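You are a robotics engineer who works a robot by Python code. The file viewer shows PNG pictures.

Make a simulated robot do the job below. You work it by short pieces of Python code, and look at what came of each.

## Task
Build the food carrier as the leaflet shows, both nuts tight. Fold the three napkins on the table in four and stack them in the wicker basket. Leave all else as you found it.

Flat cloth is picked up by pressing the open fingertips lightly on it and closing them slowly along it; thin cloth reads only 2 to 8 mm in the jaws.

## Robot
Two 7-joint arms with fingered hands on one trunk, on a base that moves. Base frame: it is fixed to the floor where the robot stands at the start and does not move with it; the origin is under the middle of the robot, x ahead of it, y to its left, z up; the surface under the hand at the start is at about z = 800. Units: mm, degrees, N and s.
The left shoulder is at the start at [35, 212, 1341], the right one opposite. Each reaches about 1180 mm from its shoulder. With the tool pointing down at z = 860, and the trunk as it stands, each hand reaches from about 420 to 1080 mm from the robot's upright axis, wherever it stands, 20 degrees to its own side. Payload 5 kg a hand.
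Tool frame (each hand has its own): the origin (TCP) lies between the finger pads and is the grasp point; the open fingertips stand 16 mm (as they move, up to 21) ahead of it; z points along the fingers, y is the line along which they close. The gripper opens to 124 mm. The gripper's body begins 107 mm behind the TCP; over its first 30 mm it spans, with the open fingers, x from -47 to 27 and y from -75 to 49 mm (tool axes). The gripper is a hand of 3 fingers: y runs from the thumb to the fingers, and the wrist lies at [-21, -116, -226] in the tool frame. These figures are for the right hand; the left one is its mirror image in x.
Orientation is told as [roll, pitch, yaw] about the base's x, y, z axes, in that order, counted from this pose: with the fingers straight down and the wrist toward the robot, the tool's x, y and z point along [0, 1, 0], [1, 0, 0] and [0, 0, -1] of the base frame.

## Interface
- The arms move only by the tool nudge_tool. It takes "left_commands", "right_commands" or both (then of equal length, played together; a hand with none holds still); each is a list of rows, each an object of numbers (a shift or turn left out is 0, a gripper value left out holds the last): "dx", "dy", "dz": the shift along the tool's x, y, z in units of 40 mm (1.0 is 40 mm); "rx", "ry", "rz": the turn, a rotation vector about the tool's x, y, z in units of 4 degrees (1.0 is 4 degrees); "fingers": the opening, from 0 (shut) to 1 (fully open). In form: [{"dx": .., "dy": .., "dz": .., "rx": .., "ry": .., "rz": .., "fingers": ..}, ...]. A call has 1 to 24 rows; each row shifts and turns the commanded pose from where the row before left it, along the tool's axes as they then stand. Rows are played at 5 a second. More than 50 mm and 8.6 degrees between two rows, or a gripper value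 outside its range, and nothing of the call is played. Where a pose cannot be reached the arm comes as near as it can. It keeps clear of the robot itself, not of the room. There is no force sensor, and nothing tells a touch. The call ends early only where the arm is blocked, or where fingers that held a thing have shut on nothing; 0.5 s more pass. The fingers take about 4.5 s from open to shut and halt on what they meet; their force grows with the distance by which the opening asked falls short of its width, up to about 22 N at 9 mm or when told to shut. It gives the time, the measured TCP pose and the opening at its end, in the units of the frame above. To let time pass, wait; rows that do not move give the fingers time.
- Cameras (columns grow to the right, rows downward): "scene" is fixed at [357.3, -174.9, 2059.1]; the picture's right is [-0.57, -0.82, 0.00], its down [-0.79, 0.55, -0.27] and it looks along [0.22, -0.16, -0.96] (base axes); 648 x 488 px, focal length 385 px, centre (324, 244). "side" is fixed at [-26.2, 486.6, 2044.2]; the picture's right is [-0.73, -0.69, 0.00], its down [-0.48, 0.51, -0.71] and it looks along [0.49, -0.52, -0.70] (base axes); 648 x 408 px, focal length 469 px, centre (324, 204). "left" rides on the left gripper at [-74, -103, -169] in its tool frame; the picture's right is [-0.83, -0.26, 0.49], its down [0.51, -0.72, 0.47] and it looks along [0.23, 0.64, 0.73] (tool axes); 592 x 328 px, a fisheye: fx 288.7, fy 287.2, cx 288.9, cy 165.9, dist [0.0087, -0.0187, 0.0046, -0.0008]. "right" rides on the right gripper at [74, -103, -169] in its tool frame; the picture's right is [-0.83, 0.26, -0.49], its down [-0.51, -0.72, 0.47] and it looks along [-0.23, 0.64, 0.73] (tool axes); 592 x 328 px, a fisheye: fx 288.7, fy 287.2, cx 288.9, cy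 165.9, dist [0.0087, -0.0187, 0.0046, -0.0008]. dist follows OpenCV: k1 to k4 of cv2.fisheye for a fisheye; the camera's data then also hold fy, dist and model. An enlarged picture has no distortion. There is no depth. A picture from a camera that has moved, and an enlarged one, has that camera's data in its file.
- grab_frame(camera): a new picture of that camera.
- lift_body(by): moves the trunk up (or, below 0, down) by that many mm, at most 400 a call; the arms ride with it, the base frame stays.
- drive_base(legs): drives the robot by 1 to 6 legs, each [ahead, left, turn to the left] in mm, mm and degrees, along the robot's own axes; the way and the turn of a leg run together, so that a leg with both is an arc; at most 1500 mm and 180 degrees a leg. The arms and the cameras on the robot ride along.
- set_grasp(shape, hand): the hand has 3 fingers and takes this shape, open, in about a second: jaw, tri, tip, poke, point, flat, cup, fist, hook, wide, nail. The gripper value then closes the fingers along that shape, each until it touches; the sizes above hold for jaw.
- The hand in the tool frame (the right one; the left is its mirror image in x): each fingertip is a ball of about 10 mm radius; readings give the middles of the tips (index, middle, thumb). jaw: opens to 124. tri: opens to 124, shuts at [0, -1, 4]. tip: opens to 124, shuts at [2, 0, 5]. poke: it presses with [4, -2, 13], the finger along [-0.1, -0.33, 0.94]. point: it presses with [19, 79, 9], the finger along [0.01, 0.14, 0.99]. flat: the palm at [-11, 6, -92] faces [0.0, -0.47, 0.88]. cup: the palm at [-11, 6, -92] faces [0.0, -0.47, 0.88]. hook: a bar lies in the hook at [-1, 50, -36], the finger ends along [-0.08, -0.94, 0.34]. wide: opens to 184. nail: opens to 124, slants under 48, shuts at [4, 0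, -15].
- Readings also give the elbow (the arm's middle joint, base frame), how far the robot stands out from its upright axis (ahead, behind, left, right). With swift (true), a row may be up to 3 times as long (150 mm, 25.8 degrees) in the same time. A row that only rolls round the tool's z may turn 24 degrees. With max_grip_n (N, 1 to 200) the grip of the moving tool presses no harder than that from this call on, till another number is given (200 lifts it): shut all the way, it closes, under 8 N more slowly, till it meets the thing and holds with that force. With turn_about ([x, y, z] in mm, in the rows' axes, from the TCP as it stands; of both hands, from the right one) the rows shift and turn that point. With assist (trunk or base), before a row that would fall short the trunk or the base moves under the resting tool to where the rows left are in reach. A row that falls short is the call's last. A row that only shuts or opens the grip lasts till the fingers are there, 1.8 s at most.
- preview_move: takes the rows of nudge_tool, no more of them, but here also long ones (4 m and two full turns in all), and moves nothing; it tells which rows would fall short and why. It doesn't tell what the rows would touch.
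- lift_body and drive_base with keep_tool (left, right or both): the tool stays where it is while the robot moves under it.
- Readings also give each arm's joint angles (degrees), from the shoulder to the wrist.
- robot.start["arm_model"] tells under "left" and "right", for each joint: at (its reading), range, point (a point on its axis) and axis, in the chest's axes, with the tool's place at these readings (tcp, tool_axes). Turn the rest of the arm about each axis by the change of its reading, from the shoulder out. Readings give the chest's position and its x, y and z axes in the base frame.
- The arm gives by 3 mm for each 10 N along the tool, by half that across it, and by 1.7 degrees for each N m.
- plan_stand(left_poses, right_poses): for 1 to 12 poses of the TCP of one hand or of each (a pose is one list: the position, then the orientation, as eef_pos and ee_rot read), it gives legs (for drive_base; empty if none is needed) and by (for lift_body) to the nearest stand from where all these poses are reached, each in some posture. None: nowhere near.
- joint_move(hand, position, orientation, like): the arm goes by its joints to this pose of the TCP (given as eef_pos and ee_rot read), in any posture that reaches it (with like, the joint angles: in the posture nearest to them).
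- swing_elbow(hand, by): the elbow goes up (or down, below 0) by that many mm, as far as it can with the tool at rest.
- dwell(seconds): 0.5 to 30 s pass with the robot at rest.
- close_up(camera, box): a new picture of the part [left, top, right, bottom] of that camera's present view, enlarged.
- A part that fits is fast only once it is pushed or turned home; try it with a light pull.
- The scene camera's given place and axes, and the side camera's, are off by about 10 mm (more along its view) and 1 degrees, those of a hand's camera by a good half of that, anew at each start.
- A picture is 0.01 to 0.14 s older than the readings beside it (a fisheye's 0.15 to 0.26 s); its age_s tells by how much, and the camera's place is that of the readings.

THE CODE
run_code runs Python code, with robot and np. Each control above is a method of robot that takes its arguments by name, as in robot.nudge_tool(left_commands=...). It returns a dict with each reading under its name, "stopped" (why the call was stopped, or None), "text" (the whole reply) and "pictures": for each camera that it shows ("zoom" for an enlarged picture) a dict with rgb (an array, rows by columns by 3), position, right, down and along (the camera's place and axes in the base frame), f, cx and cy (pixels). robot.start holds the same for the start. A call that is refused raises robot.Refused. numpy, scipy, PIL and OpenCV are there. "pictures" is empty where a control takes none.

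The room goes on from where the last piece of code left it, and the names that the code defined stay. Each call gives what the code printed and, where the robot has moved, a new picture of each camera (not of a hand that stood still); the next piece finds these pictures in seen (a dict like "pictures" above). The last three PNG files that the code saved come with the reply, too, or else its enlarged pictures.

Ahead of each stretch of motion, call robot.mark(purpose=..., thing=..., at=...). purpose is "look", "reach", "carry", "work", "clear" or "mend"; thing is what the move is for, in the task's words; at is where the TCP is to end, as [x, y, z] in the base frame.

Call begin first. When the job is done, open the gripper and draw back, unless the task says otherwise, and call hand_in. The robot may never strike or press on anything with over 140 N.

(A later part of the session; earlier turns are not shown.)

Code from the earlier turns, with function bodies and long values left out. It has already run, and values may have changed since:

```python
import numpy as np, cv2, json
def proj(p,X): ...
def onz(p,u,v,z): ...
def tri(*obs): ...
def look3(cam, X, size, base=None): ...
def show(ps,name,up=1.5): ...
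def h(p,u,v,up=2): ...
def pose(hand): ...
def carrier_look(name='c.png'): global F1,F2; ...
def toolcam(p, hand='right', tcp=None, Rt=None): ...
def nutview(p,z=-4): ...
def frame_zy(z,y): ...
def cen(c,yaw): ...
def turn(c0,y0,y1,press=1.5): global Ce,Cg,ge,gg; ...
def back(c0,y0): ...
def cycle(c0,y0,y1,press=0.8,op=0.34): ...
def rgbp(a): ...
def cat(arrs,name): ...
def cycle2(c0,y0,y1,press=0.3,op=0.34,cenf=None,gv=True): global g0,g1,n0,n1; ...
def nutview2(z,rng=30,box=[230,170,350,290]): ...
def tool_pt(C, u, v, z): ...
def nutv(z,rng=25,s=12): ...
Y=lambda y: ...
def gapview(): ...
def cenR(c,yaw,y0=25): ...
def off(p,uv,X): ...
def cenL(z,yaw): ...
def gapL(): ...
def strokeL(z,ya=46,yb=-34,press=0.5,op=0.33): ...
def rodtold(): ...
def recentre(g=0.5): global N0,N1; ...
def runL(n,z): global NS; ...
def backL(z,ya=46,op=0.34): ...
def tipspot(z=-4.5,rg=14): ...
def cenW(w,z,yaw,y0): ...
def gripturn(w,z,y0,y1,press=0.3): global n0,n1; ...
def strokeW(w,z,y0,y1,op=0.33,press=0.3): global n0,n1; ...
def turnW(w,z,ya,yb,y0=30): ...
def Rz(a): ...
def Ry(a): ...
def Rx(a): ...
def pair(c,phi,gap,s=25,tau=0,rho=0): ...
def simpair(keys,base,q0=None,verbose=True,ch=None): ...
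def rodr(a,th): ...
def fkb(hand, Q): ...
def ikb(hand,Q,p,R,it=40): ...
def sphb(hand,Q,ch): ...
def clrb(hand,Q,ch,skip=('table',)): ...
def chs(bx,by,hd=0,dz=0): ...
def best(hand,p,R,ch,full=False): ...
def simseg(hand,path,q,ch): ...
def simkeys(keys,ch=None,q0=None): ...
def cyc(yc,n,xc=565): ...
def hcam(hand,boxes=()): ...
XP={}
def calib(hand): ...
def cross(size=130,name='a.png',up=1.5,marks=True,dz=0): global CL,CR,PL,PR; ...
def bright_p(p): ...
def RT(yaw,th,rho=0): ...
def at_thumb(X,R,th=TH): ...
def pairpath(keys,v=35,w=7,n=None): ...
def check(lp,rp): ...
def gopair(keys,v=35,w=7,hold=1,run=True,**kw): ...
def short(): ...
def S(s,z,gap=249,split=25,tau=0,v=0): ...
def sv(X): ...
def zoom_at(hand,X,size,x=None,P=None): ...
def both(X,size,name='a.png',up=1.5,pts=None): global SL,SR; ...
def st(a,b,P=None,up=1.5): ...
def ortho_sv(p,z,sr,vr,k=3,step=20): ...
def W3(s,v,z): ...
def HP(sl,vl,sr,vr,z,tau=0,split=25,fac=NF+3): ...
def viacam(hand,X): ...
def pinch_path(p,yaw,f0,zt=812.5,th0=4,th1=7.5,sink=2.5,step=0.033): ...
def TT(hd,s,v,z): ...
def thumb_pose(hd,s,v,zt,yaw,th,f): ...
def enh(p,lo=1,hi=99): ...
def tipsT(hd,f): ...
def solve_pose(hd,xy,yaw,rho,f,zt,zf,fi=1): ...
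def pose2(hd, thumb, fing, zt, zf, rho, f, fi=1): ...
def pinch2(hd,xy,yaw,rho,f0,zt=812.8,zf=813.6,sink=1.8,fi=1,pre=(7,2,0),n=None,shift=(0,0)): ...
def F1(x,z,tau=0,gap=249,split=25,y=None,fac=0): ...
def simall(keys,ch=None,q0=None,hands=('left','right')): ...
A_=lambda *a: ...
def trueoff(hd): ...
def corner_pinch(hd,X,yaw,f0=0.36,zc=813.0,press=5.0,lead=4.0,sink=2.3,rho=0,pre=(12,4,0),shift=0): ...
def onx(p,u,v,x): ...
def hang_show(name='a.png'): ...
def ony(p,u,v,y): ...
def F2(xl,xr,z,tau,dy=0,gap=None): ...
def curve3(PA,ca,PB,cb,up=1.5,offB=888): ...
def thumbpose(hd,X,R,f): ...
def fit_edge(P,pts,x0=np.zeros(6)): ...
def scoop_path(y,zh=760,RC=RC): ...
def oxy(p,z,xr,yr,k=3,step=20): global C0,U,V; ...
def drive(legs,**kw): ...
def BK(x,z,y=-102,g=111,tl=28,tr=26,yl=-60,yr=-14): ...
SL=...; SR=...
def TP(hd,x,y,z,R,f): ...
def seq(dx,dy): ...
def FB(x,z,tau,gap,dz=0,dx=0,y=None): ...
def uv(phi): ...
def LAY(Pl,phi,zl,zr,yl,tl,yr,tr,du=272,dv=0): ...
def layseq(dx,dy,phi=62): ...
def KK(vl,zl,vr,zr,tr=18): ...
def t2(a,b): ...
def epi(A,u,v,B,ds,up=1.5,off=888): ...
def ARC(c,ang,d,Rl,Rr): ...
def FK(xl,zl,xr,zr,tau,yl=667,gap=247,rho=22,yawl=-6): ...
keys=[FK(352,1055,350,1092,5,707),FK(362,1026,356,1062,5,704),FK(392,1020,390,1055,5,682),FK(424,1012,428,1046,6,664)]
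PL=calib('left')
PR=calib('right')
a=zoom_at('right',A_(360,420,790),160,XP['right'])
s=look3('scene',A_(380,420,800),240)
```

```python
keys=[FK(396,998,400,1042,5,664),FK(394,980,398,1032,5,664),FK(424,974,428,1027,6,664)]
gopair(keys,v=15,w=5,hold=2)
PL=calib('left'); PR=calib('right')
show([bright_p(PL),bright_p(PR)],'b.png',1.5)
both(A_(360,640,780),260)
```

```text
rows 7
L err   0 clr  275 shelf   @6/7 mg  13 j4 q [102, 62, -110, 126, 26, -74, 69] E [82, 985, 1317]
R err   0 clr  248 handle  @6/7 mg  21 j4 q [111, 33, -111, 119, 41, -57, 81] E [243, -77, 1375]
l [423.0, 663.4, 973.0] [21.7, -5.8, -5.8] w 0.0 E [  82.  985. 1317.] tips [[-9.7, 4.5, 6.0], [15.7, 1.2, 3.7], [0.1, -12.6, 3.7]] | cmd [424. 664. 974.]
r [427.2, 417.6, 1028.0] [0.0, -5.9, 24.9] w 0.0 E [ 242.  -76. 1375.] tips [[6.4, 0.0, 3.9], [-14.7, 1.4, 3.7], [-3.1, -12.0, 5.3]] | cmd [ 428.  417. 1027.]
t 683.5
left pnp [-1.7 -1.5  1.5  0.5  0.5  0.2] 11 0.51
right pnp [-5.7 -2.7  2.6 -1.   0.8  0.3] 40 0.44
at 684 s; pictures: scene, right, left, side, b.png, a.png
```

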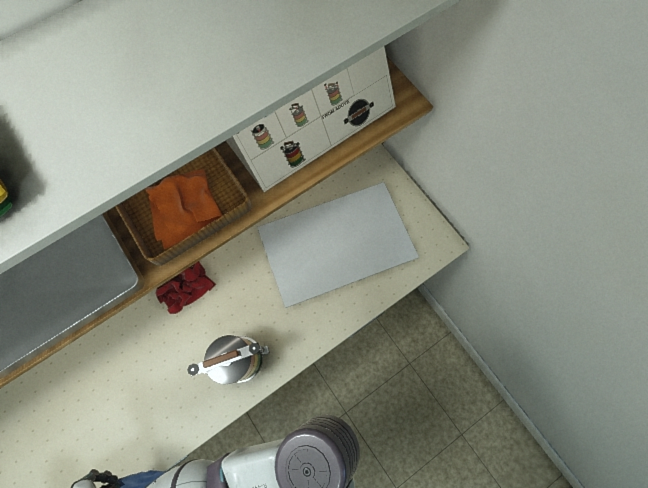

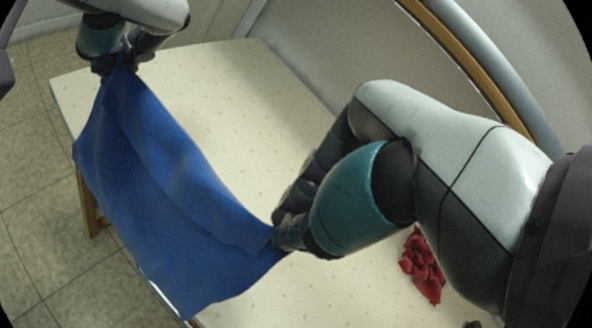

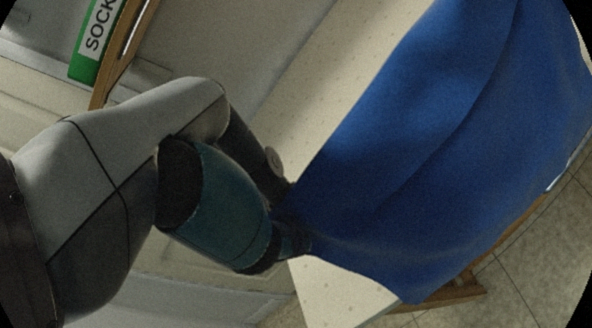

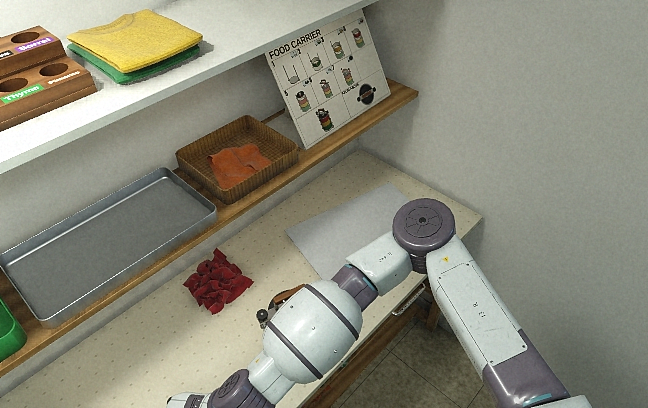

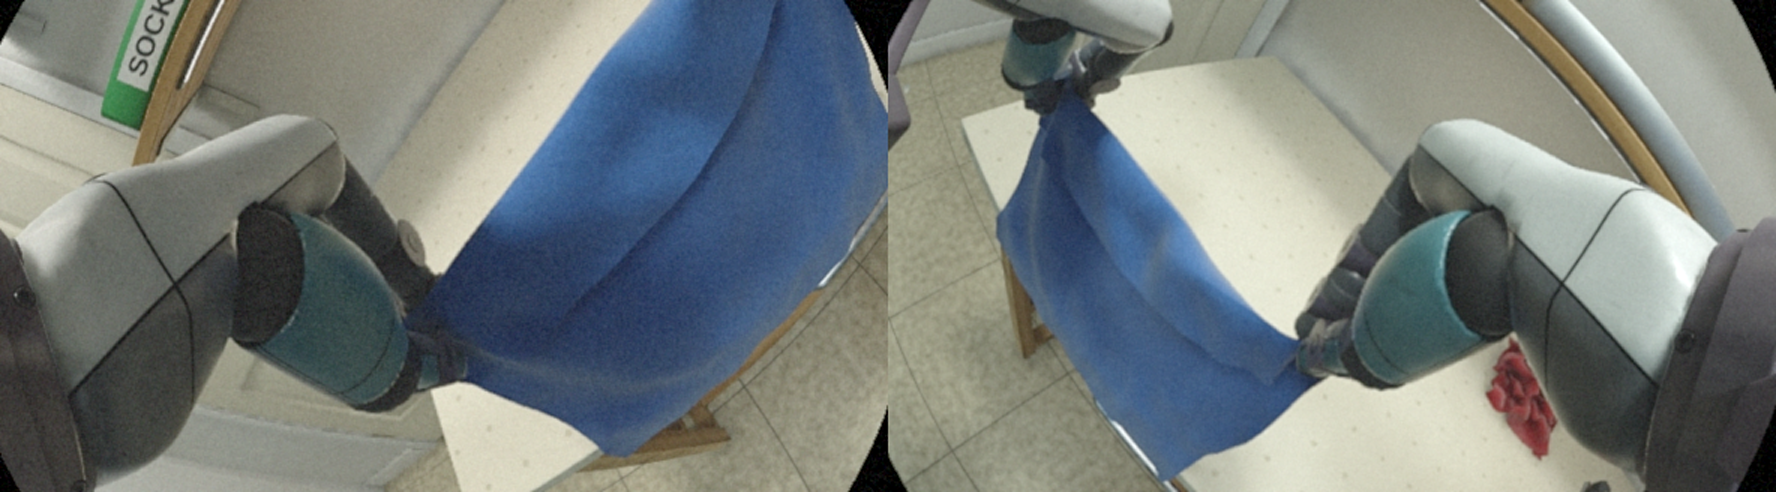

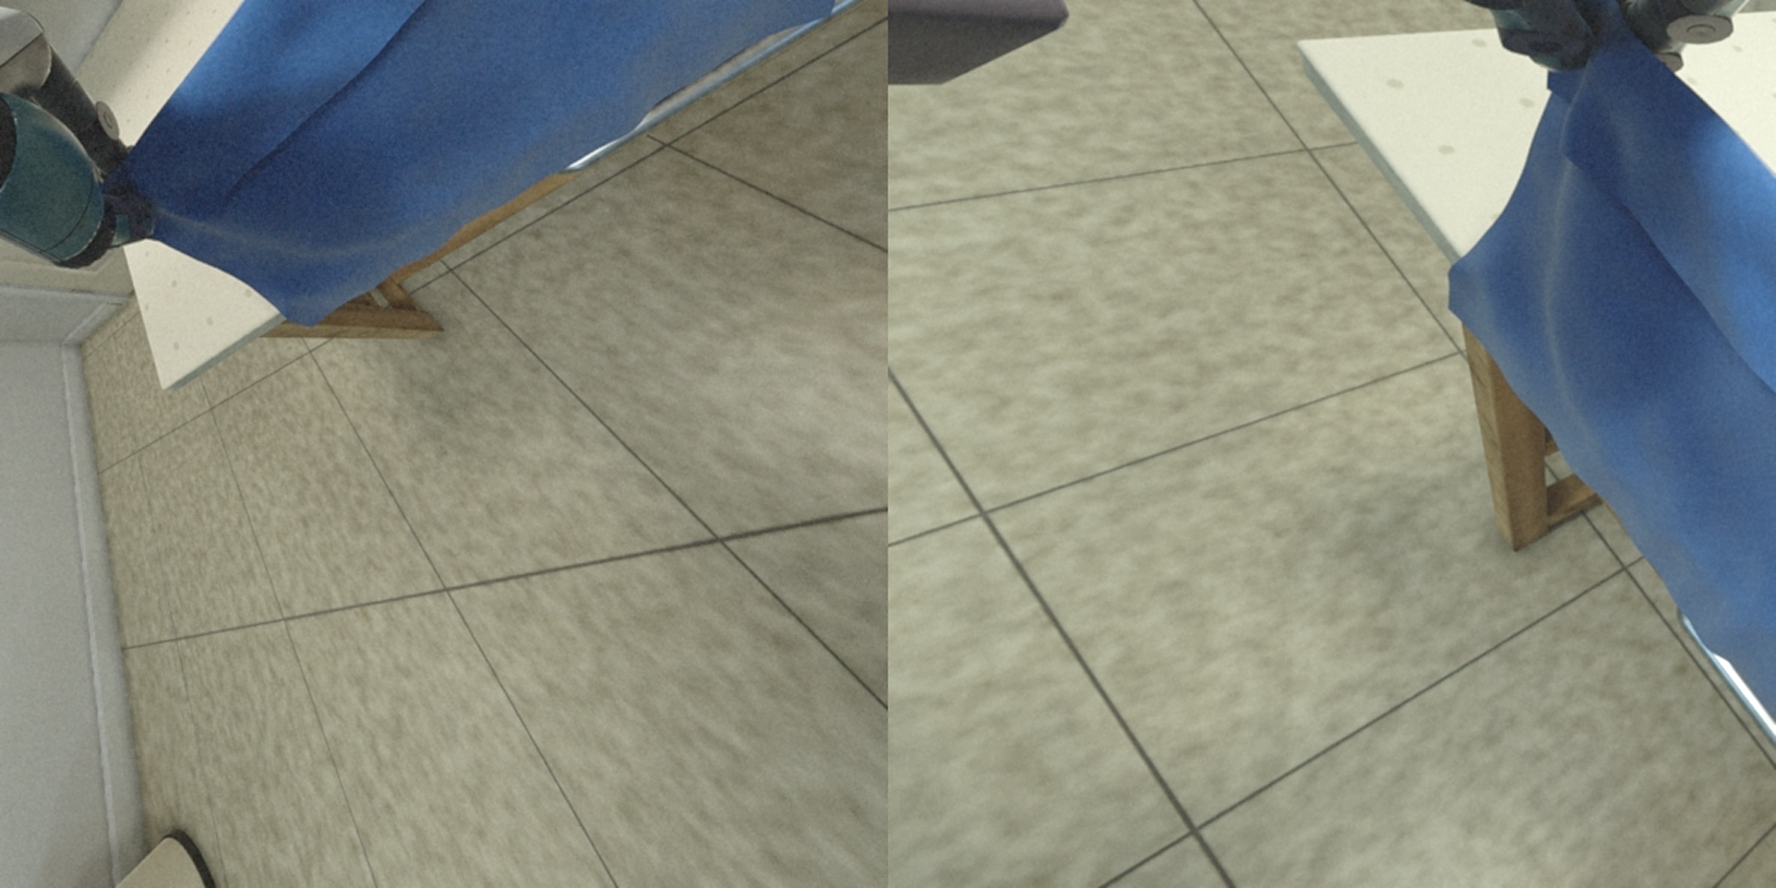

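```python
Cc=st((313,326),(1449,309)); st((291,321),(1450,268)); Dd=st((225,205),(1566,157))
Bc=tri(h(SL,828,18,1.5),(PR,(1168-888)/1.5,483/1.5)); print(Bc)
for x in (360,365,370): print(onx(PR,(1168-888)/1.5,483/1.5,x).round())
Pl=pose('left')[0]+trueoff('left'); Pr=pose('right')[0]+trueoff('right'); print(Pl,Pr)
print([ (k,onx(PR,(1272-888)/1.5,383/1.5,k).round()) for k in (395,405,415)])
```

```text
[369.2 705.  749.3] sv [-156.7   98.8  749.3] [0.6, 0.6]
[369.1 695.8 798.7] sv [-154.5   89.9  798.7] [1.5, 1.5]
[376.8 611.6 964.2] sv [-125.2   10.6  964.2] [2.2, 2.2]
(array([371.86, 383.75, 739.59]), [2.6, 2.6])
[360. 391. 810.]
[365. 389. 786.]
[370. 386. 762.]
[415.18 660.09 973.3 ] [ 422.89  415.79 1023.39]
[(395, array([395., 413., 998.])), (405, array([405., 411., 981.])), (415, array([415., 410., 964.]))]
at 684 s; pictures: none, as the robot has not moved
```

```python
both(A_(400,650,950),150)
cat([enh(SL),enh(SR)],'b.png')
```

```text
at 684 s; pictures: a.png, b.png
```

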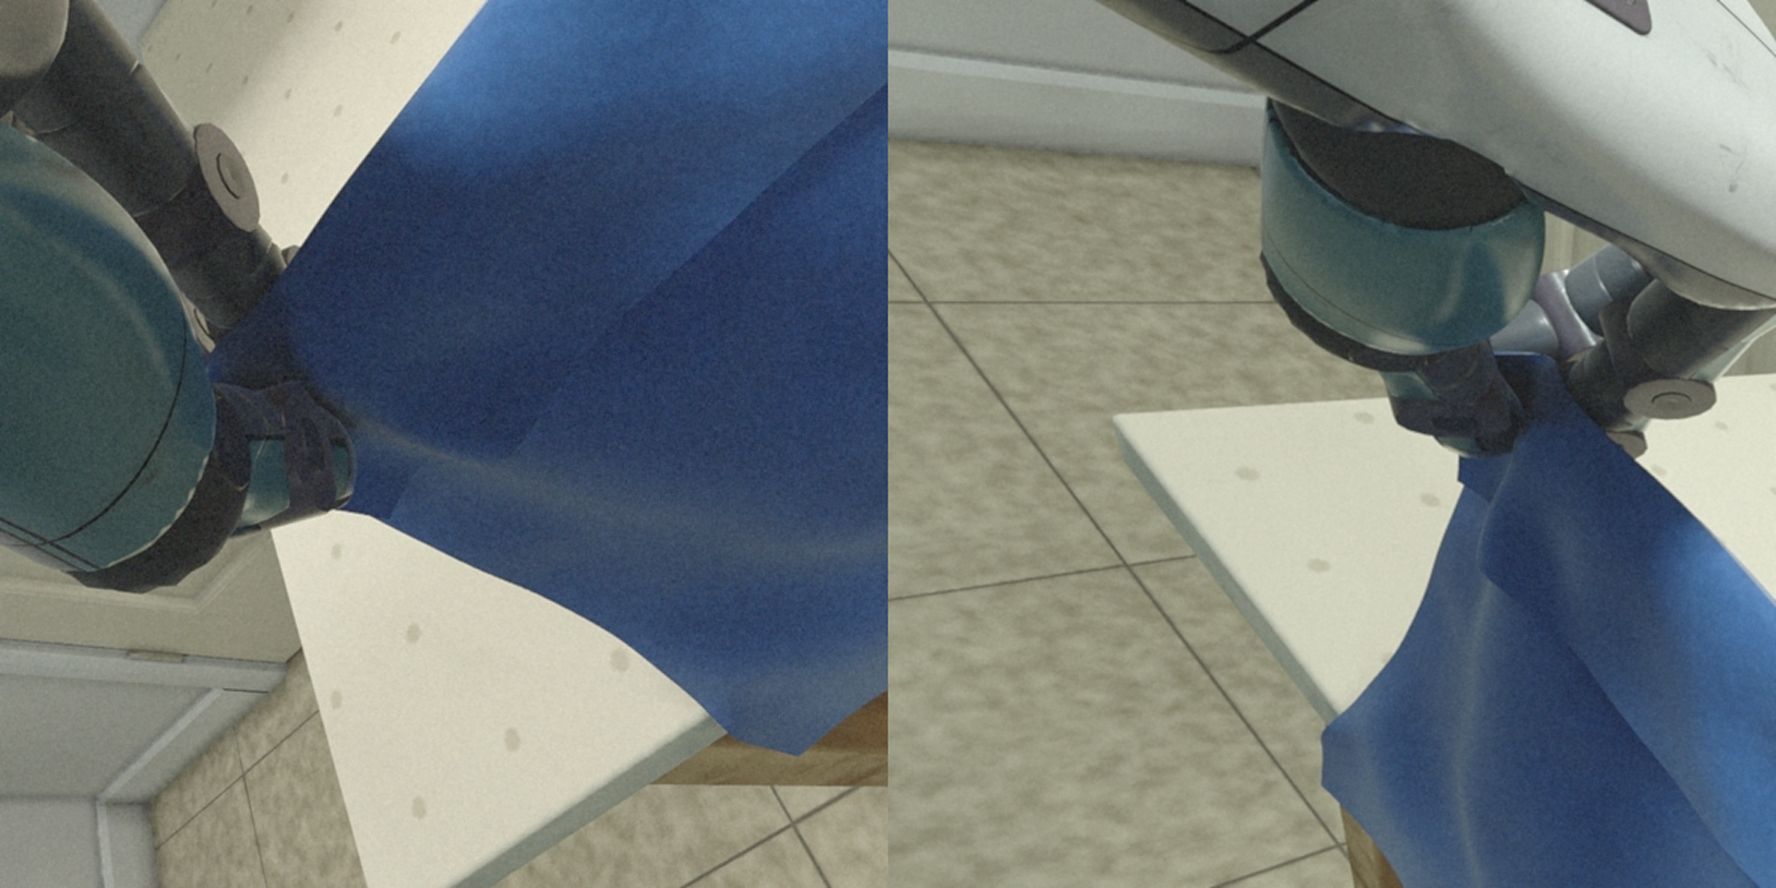

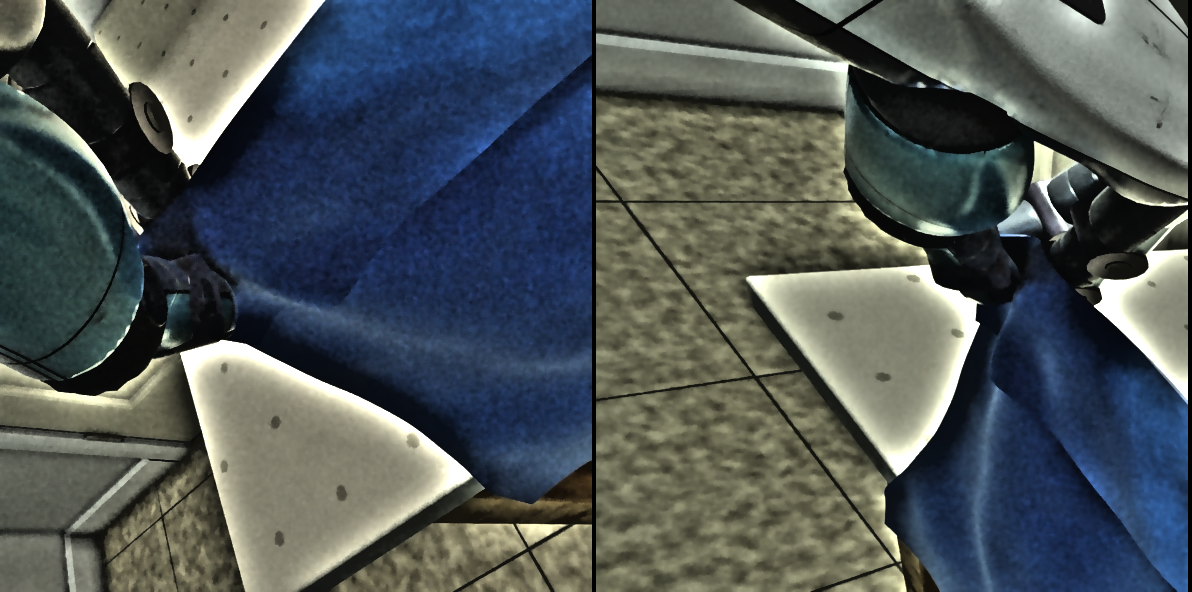

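```python
def FK2(xl,zl,xr,zr,tl,tr,yl=668,yr=418,rho=20,yawl=-8): return ((A_(xl+7,yl+3,zl+2),RT(yawl,tl,rho)),(A_(xr+4,yr+1,zr+4),RT(25,tr)))
keys=[FK2(450,957,470,998,9,9,663,417),FK2(487,912,514,946,14,16,666),FK2(492,882,505,918,12,12,668),FK2(455,880,440,905,8,8,669,rho=17),FK2(414,878,370,892,5,5,670,rho=14)]
lp,rp=pairpath(keys,20,5); print([round(np.linalg.norm(a[0]-b[0])) for a,b in zip(lp,rp)])
gopair(keys,v=20,w=5,hold=3)
PL=calib('left'); PR=calib('right')
show([bright_p(PL),bright_p(PR)],'b.png',1.5)
both(A_(380,545,820),300)
```

```text
[252, 252, 252, 252, 253, 253, 254, 255, 255, 255, 255, 255, 256, 257, 258, 259]
rows 16
L err   0 clr  242 shelf   @5/16 mg  19 j4 q [95, 63, -112, 119, 20, -59, 74] E [64, 992, 1286]
R err   0 clr  144 carrier @7/16 mg  24 j4 q [98, 32, -114, 119, 25, -60, 88] E [243, -68, 1277]
l [420.2, 672.3, 879.0] [14.0, -5.1, -7.9] w 0.0 E [  65.  992. 1285.] tips [[-9.7, 4.5, 6.0], [14.8, 1.3, 4.5], [0.1, -12.6, 3.7]] | cmd [421. 673. 880.]
r [373.1, 418.8, 896.7] [-0.1, -5.3, 25.1] w 0.0 E [ 244.  -69. 1276.] tips [[6.4, 0.0, 3.9], [-14.7, 1.4, 3.7], [-3.1, -12.0, 5.3]] | cmd [374. 419. 896.]
t 687.6
left pnp [-4.   1.5 -1.7  0.3  0.2 -0.2] 27 0.43
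right pnp [-6.5 -2.2  2.5 -1.   0.8  0.3] 34 0.39
at 691 s; pictures: scene, right, left, side, b.png, a.png
```

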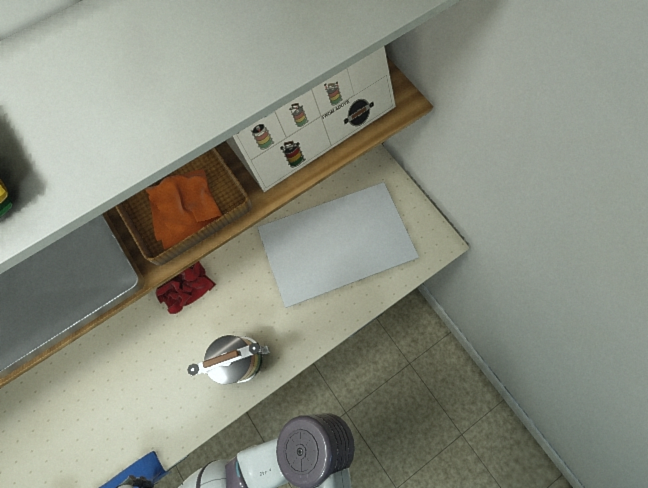

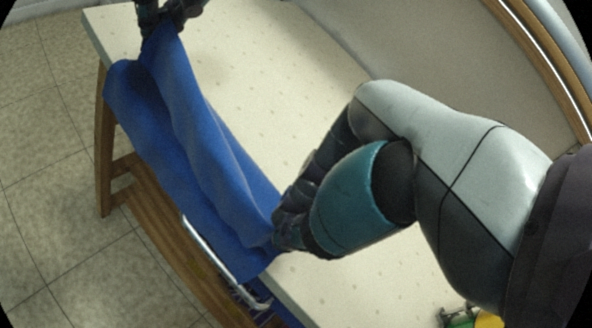

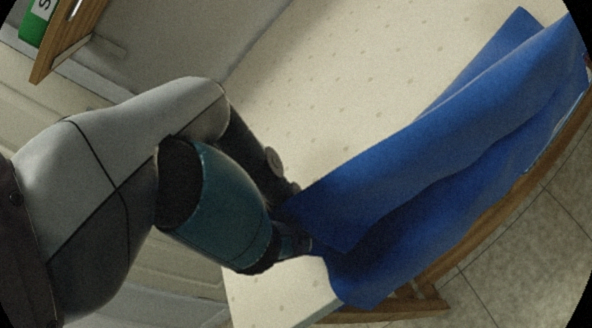

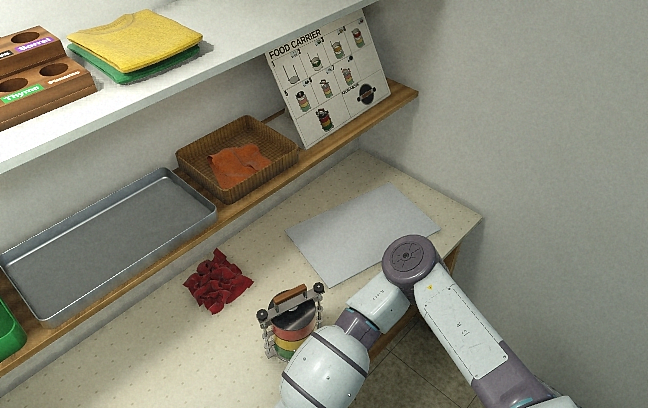

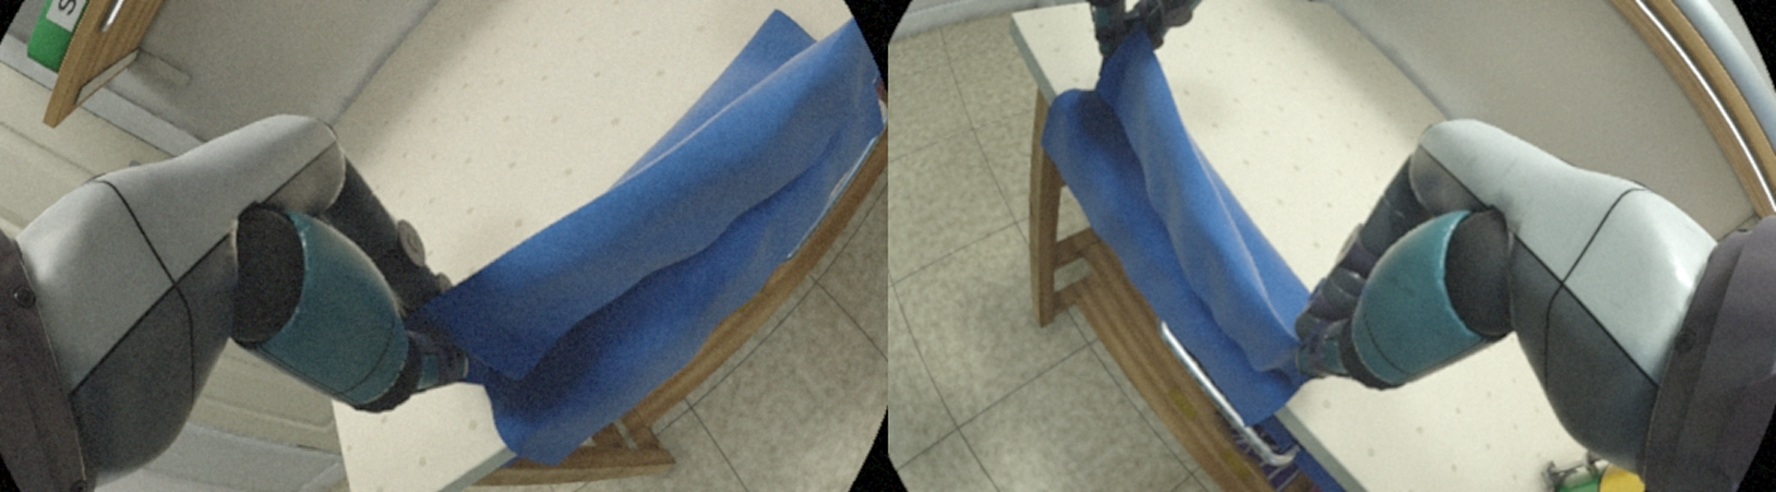

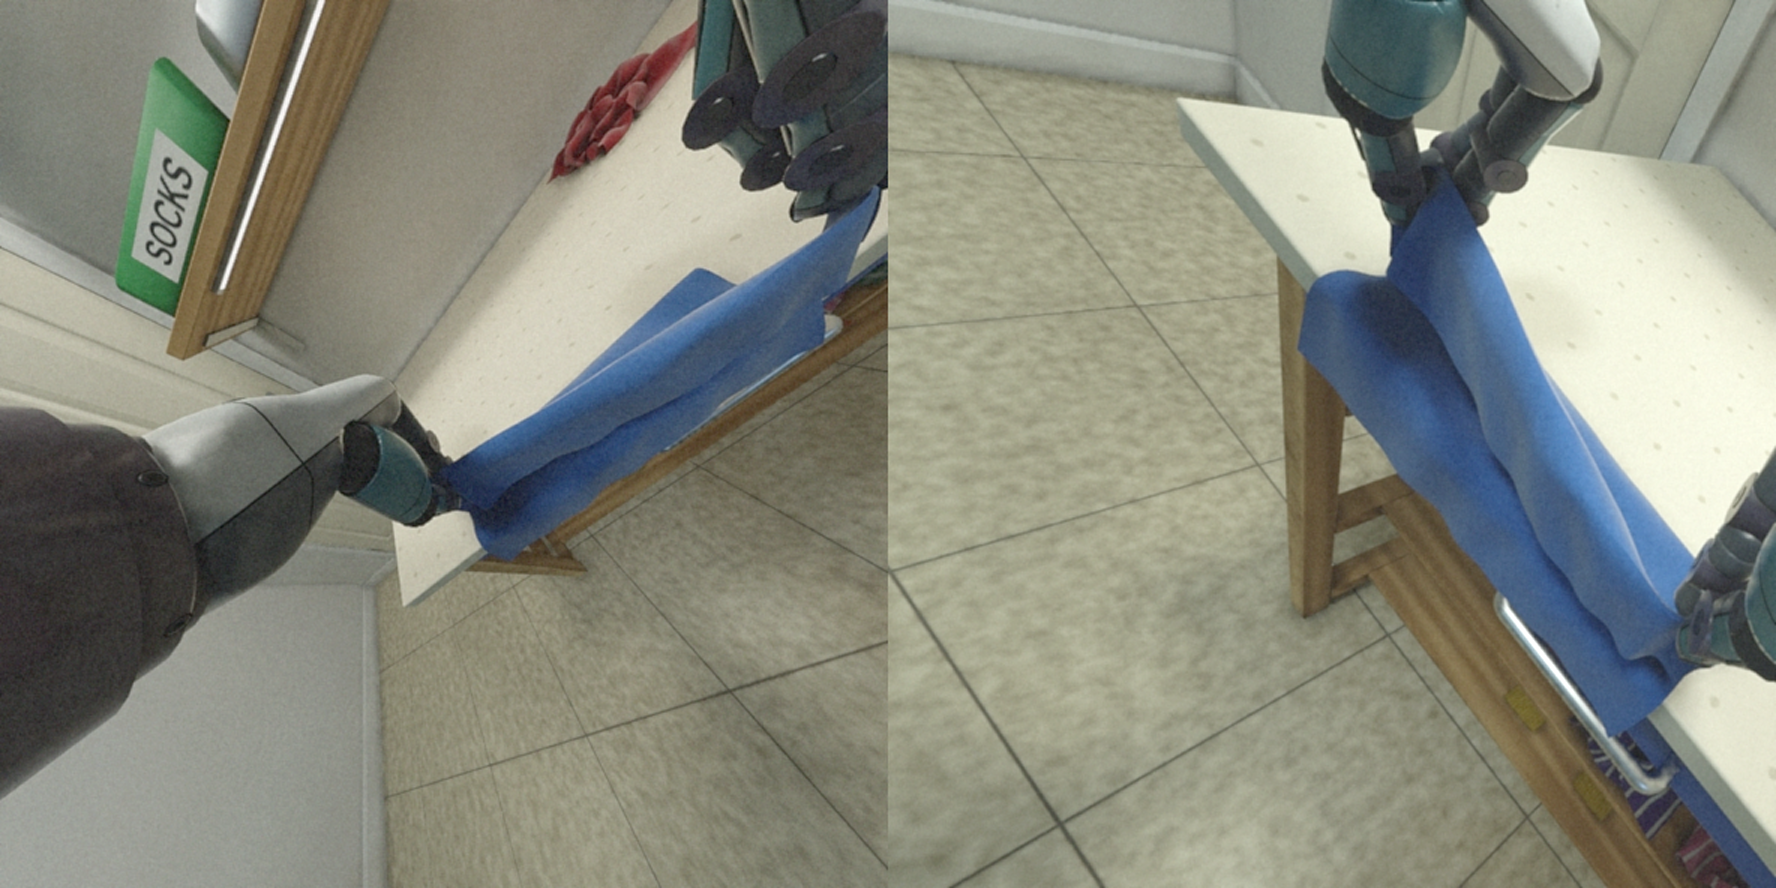

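```python
print('C'); t2((560,464),(1042,143)); print('B'); t2((884,128),(1255,425))
print('crease R',onz(PL,778/1.5,10/1.5,808).round()); s=look3('scene',A_(440,420,810),200)
print('flap'); t2((520,378),(1097,92)); t2((575,325),(1128,135)); t2((655,272),(1148,200)); t2((740,213),(1195,292)); t2((838,132),(1250,372))
a=zoom_at('right',A_(385,560,820),170,XP['right']); b=zoom_at('left',A_(385,560,820),170,XP['left'])
show([enh(b),enh(a)],'a.png',1.5); cat([oxy(s,806,(360,520),(340,520),3,20)],'b.png')
```

```text
C
[365.7 701.9 745.3] [1.4, 1.4]
B
[363.7 389.8 758.1] [3.8, 3.8]
crease R [449. 382. 808.]
flap
[388.  658.4 835.3] [0.8, 0.8]
[404.5 625.4 812.1] [1.3, 1.3]
[402.4 575.  789.9] [2.2, 2.2]
[414.3 502.6 739.4] [1.0, 1.0]
[385.1 422.6 769.9] [3.0, 3.0]
at 691 s; pictures: a.png, b.png
```

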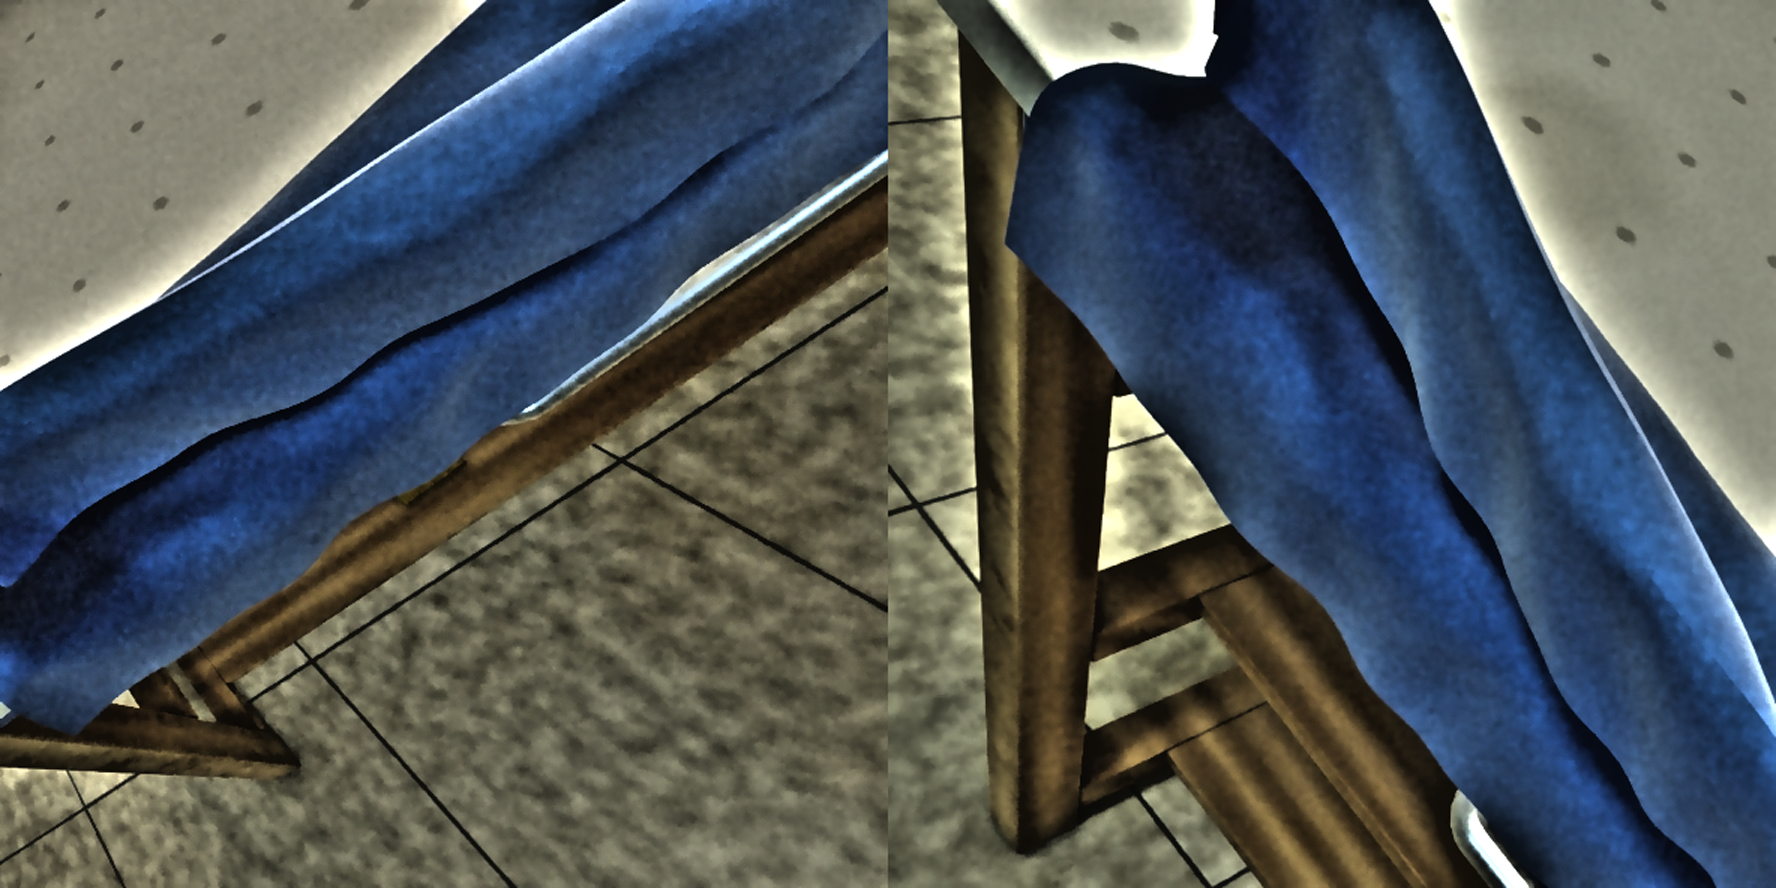

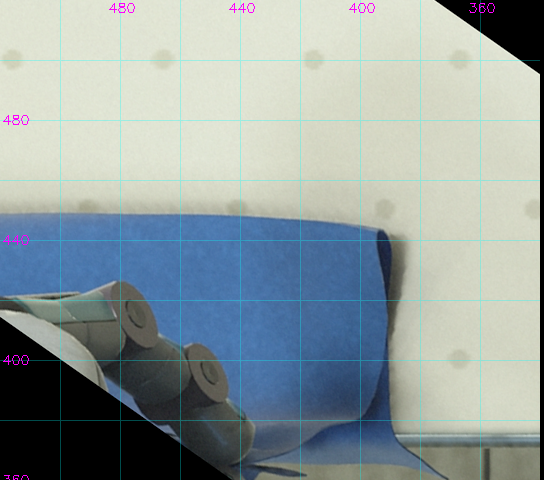

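```python
keys=[FK2(385,868,350,872,4,4,671,417,rho=12),FK2(364,842,332,840,4,4,673,417,rho=10)]
lp,rp=pairpath(keys,14,5); print([round(np.linalg.norm(a[0]-b[0])) for a,b in zip(lp,rp)])
gopair(keys,v=14,w=5,hold=2)
PL=calib('left'); PR=calib('right')
show([bright_p(PL),bright_p(PR)],'b.png',1.5)
a=zoom_at('right',A_(365,580,800),220,XP['right']); b=zoom_at('left',A_(365,520,800),200,XP['left'])
show([enh(b),enh(a)],'a.png',1.5)
s=look3('scene',A_(440,420,810),200); cat([oxy(s,806,(340,520),(340,520),3,20)],'c.png')
```

```text
[259, 259, 259, 259, 260, 260]
rows 6
L err   0 clr  313 shelf   @0/6 mg  21 j4 q [91, 67, -113, 122, 15, -55, 78] E [34, 1007, 1274]
R err   0 clr  183 carrier @5/6 mg  23 j4 q [93, 31, -116, 120, 19, -62, 91] E [239, -63, 1237]
l [370.0, 675.1, 843.7] [10.2, -4.0, -7.9] w 0.0 E [  36. 1006. 1274.] tips [[-9.7, 4.5, 6.0], [15.1, 0.1, 3.4], [0.1, -12.6, 3.7]] | cmd [371. 676. 844.]
r [335.6, 417.9, 844.5] [-0.1, -4.3, 25.2] w 0.0 E [ 237.  -64. 1236.] tips [[6.4, 0.0, 3.9], [-14.7, 1.4, 3.7], [-3.1, -12.0, 5.3]] | cmd [336. 418. 844.]
t 692.4
left pnp [-5.1  1.3 -1.3  0.2  0.1 -0.2] 14 0.42
right pnp [-7.8 -3.6  1.  -0.9  0.5  0.4] 21 0.43
at 699 s; pictures: scene, right, left, side, b.png, a.png, c.png
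```

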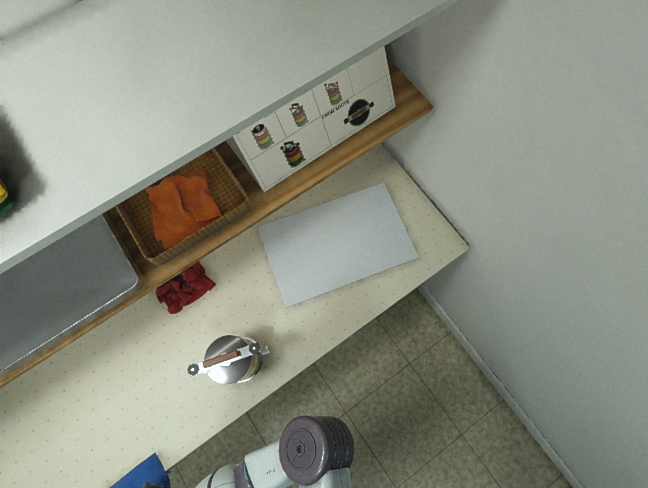

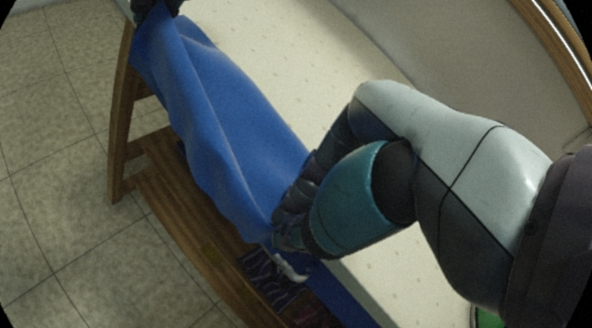

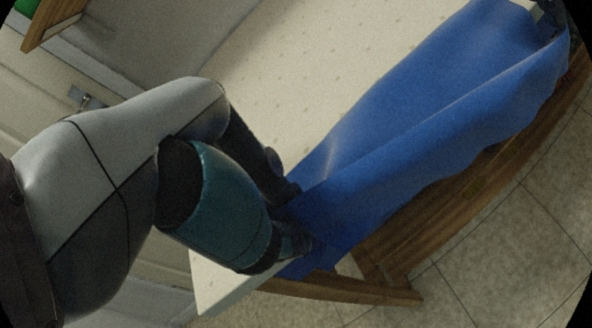

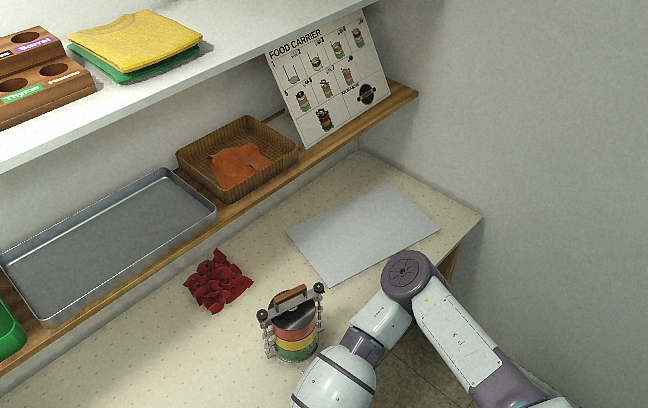

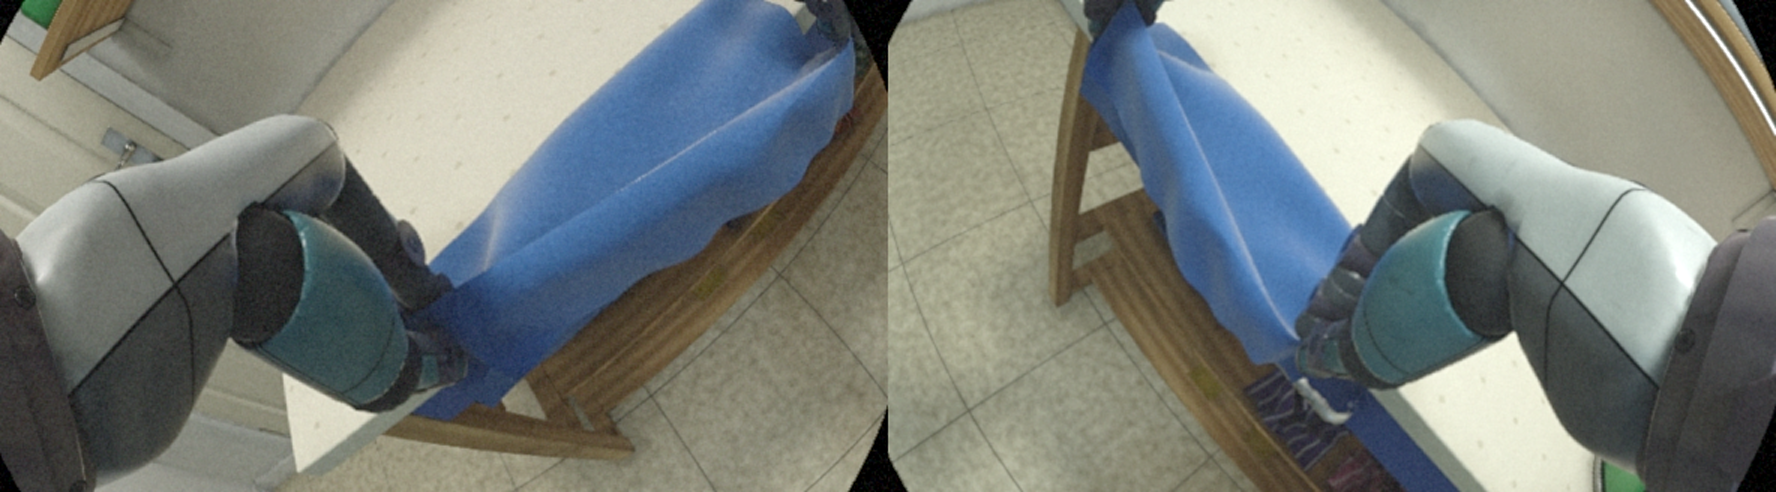

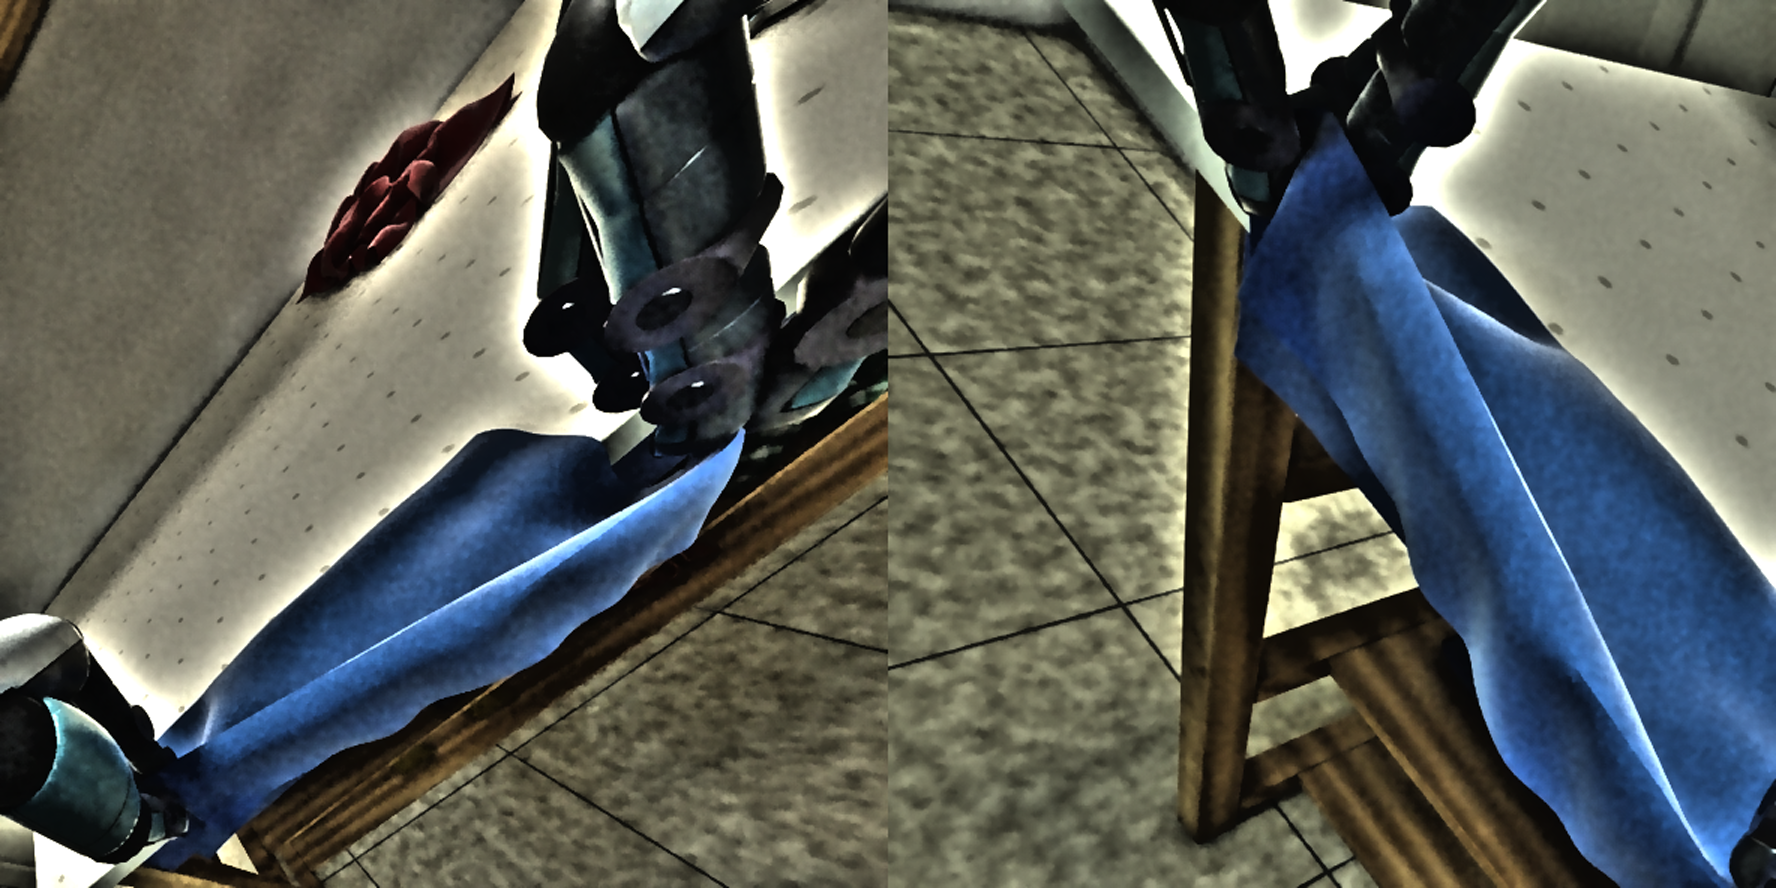

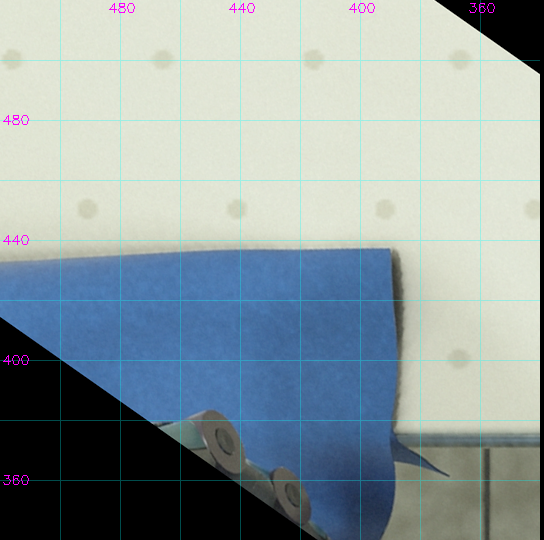

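```python
for u,v in((1410,207),(1430,208),(1500,275),(1570,360),(1680,480),(1775,590)): print(onz(*h(a,u-888,v,1.5),808).round())
for u,v in((490,430),(400,505),(300,598),(240,655),(165,740)): print(onz(*h(b,u,v,1.5),808).round())
print('C',tri((PL,452/1.5,420/1.5),h(a,1237-888,356,1.5)),'D',tri((PL,502/1.5,403/1.5),h(a,1240-888,290,1.5)))
print(pose('left')[0]+trueoff('left'),pose('right')[0]+trueoff('right'))
a2=zoom_at('right',A_(365,670,800),130,XP['right']); b2=zoom_at('left',A_(365,690,780),130,XP['left'])
show([enh(b2),enh(a2)],'a.png',1.5)
```

```text
[422. 701. 808.]
[431. 701. 808.]
[437. 664. 808.]
[436. 617. 808.]
[439. 552. 808.]
[440. 495. 808.]
[428. 391. 808.]
[435. 444. 808.]
[438. 523. 808.]
[439. 579. 808.]
[429. 667. 808.]
C (array([423.1 , 798.65, 646.96]), [0.7, 0.7]) D (array([339.18, 676.42, 793.66]), [5.2, 5.2])
[360.04 673.35 842.3 ] [329.99 415.42 838.93]
at 708 s; pictures: a.png
```

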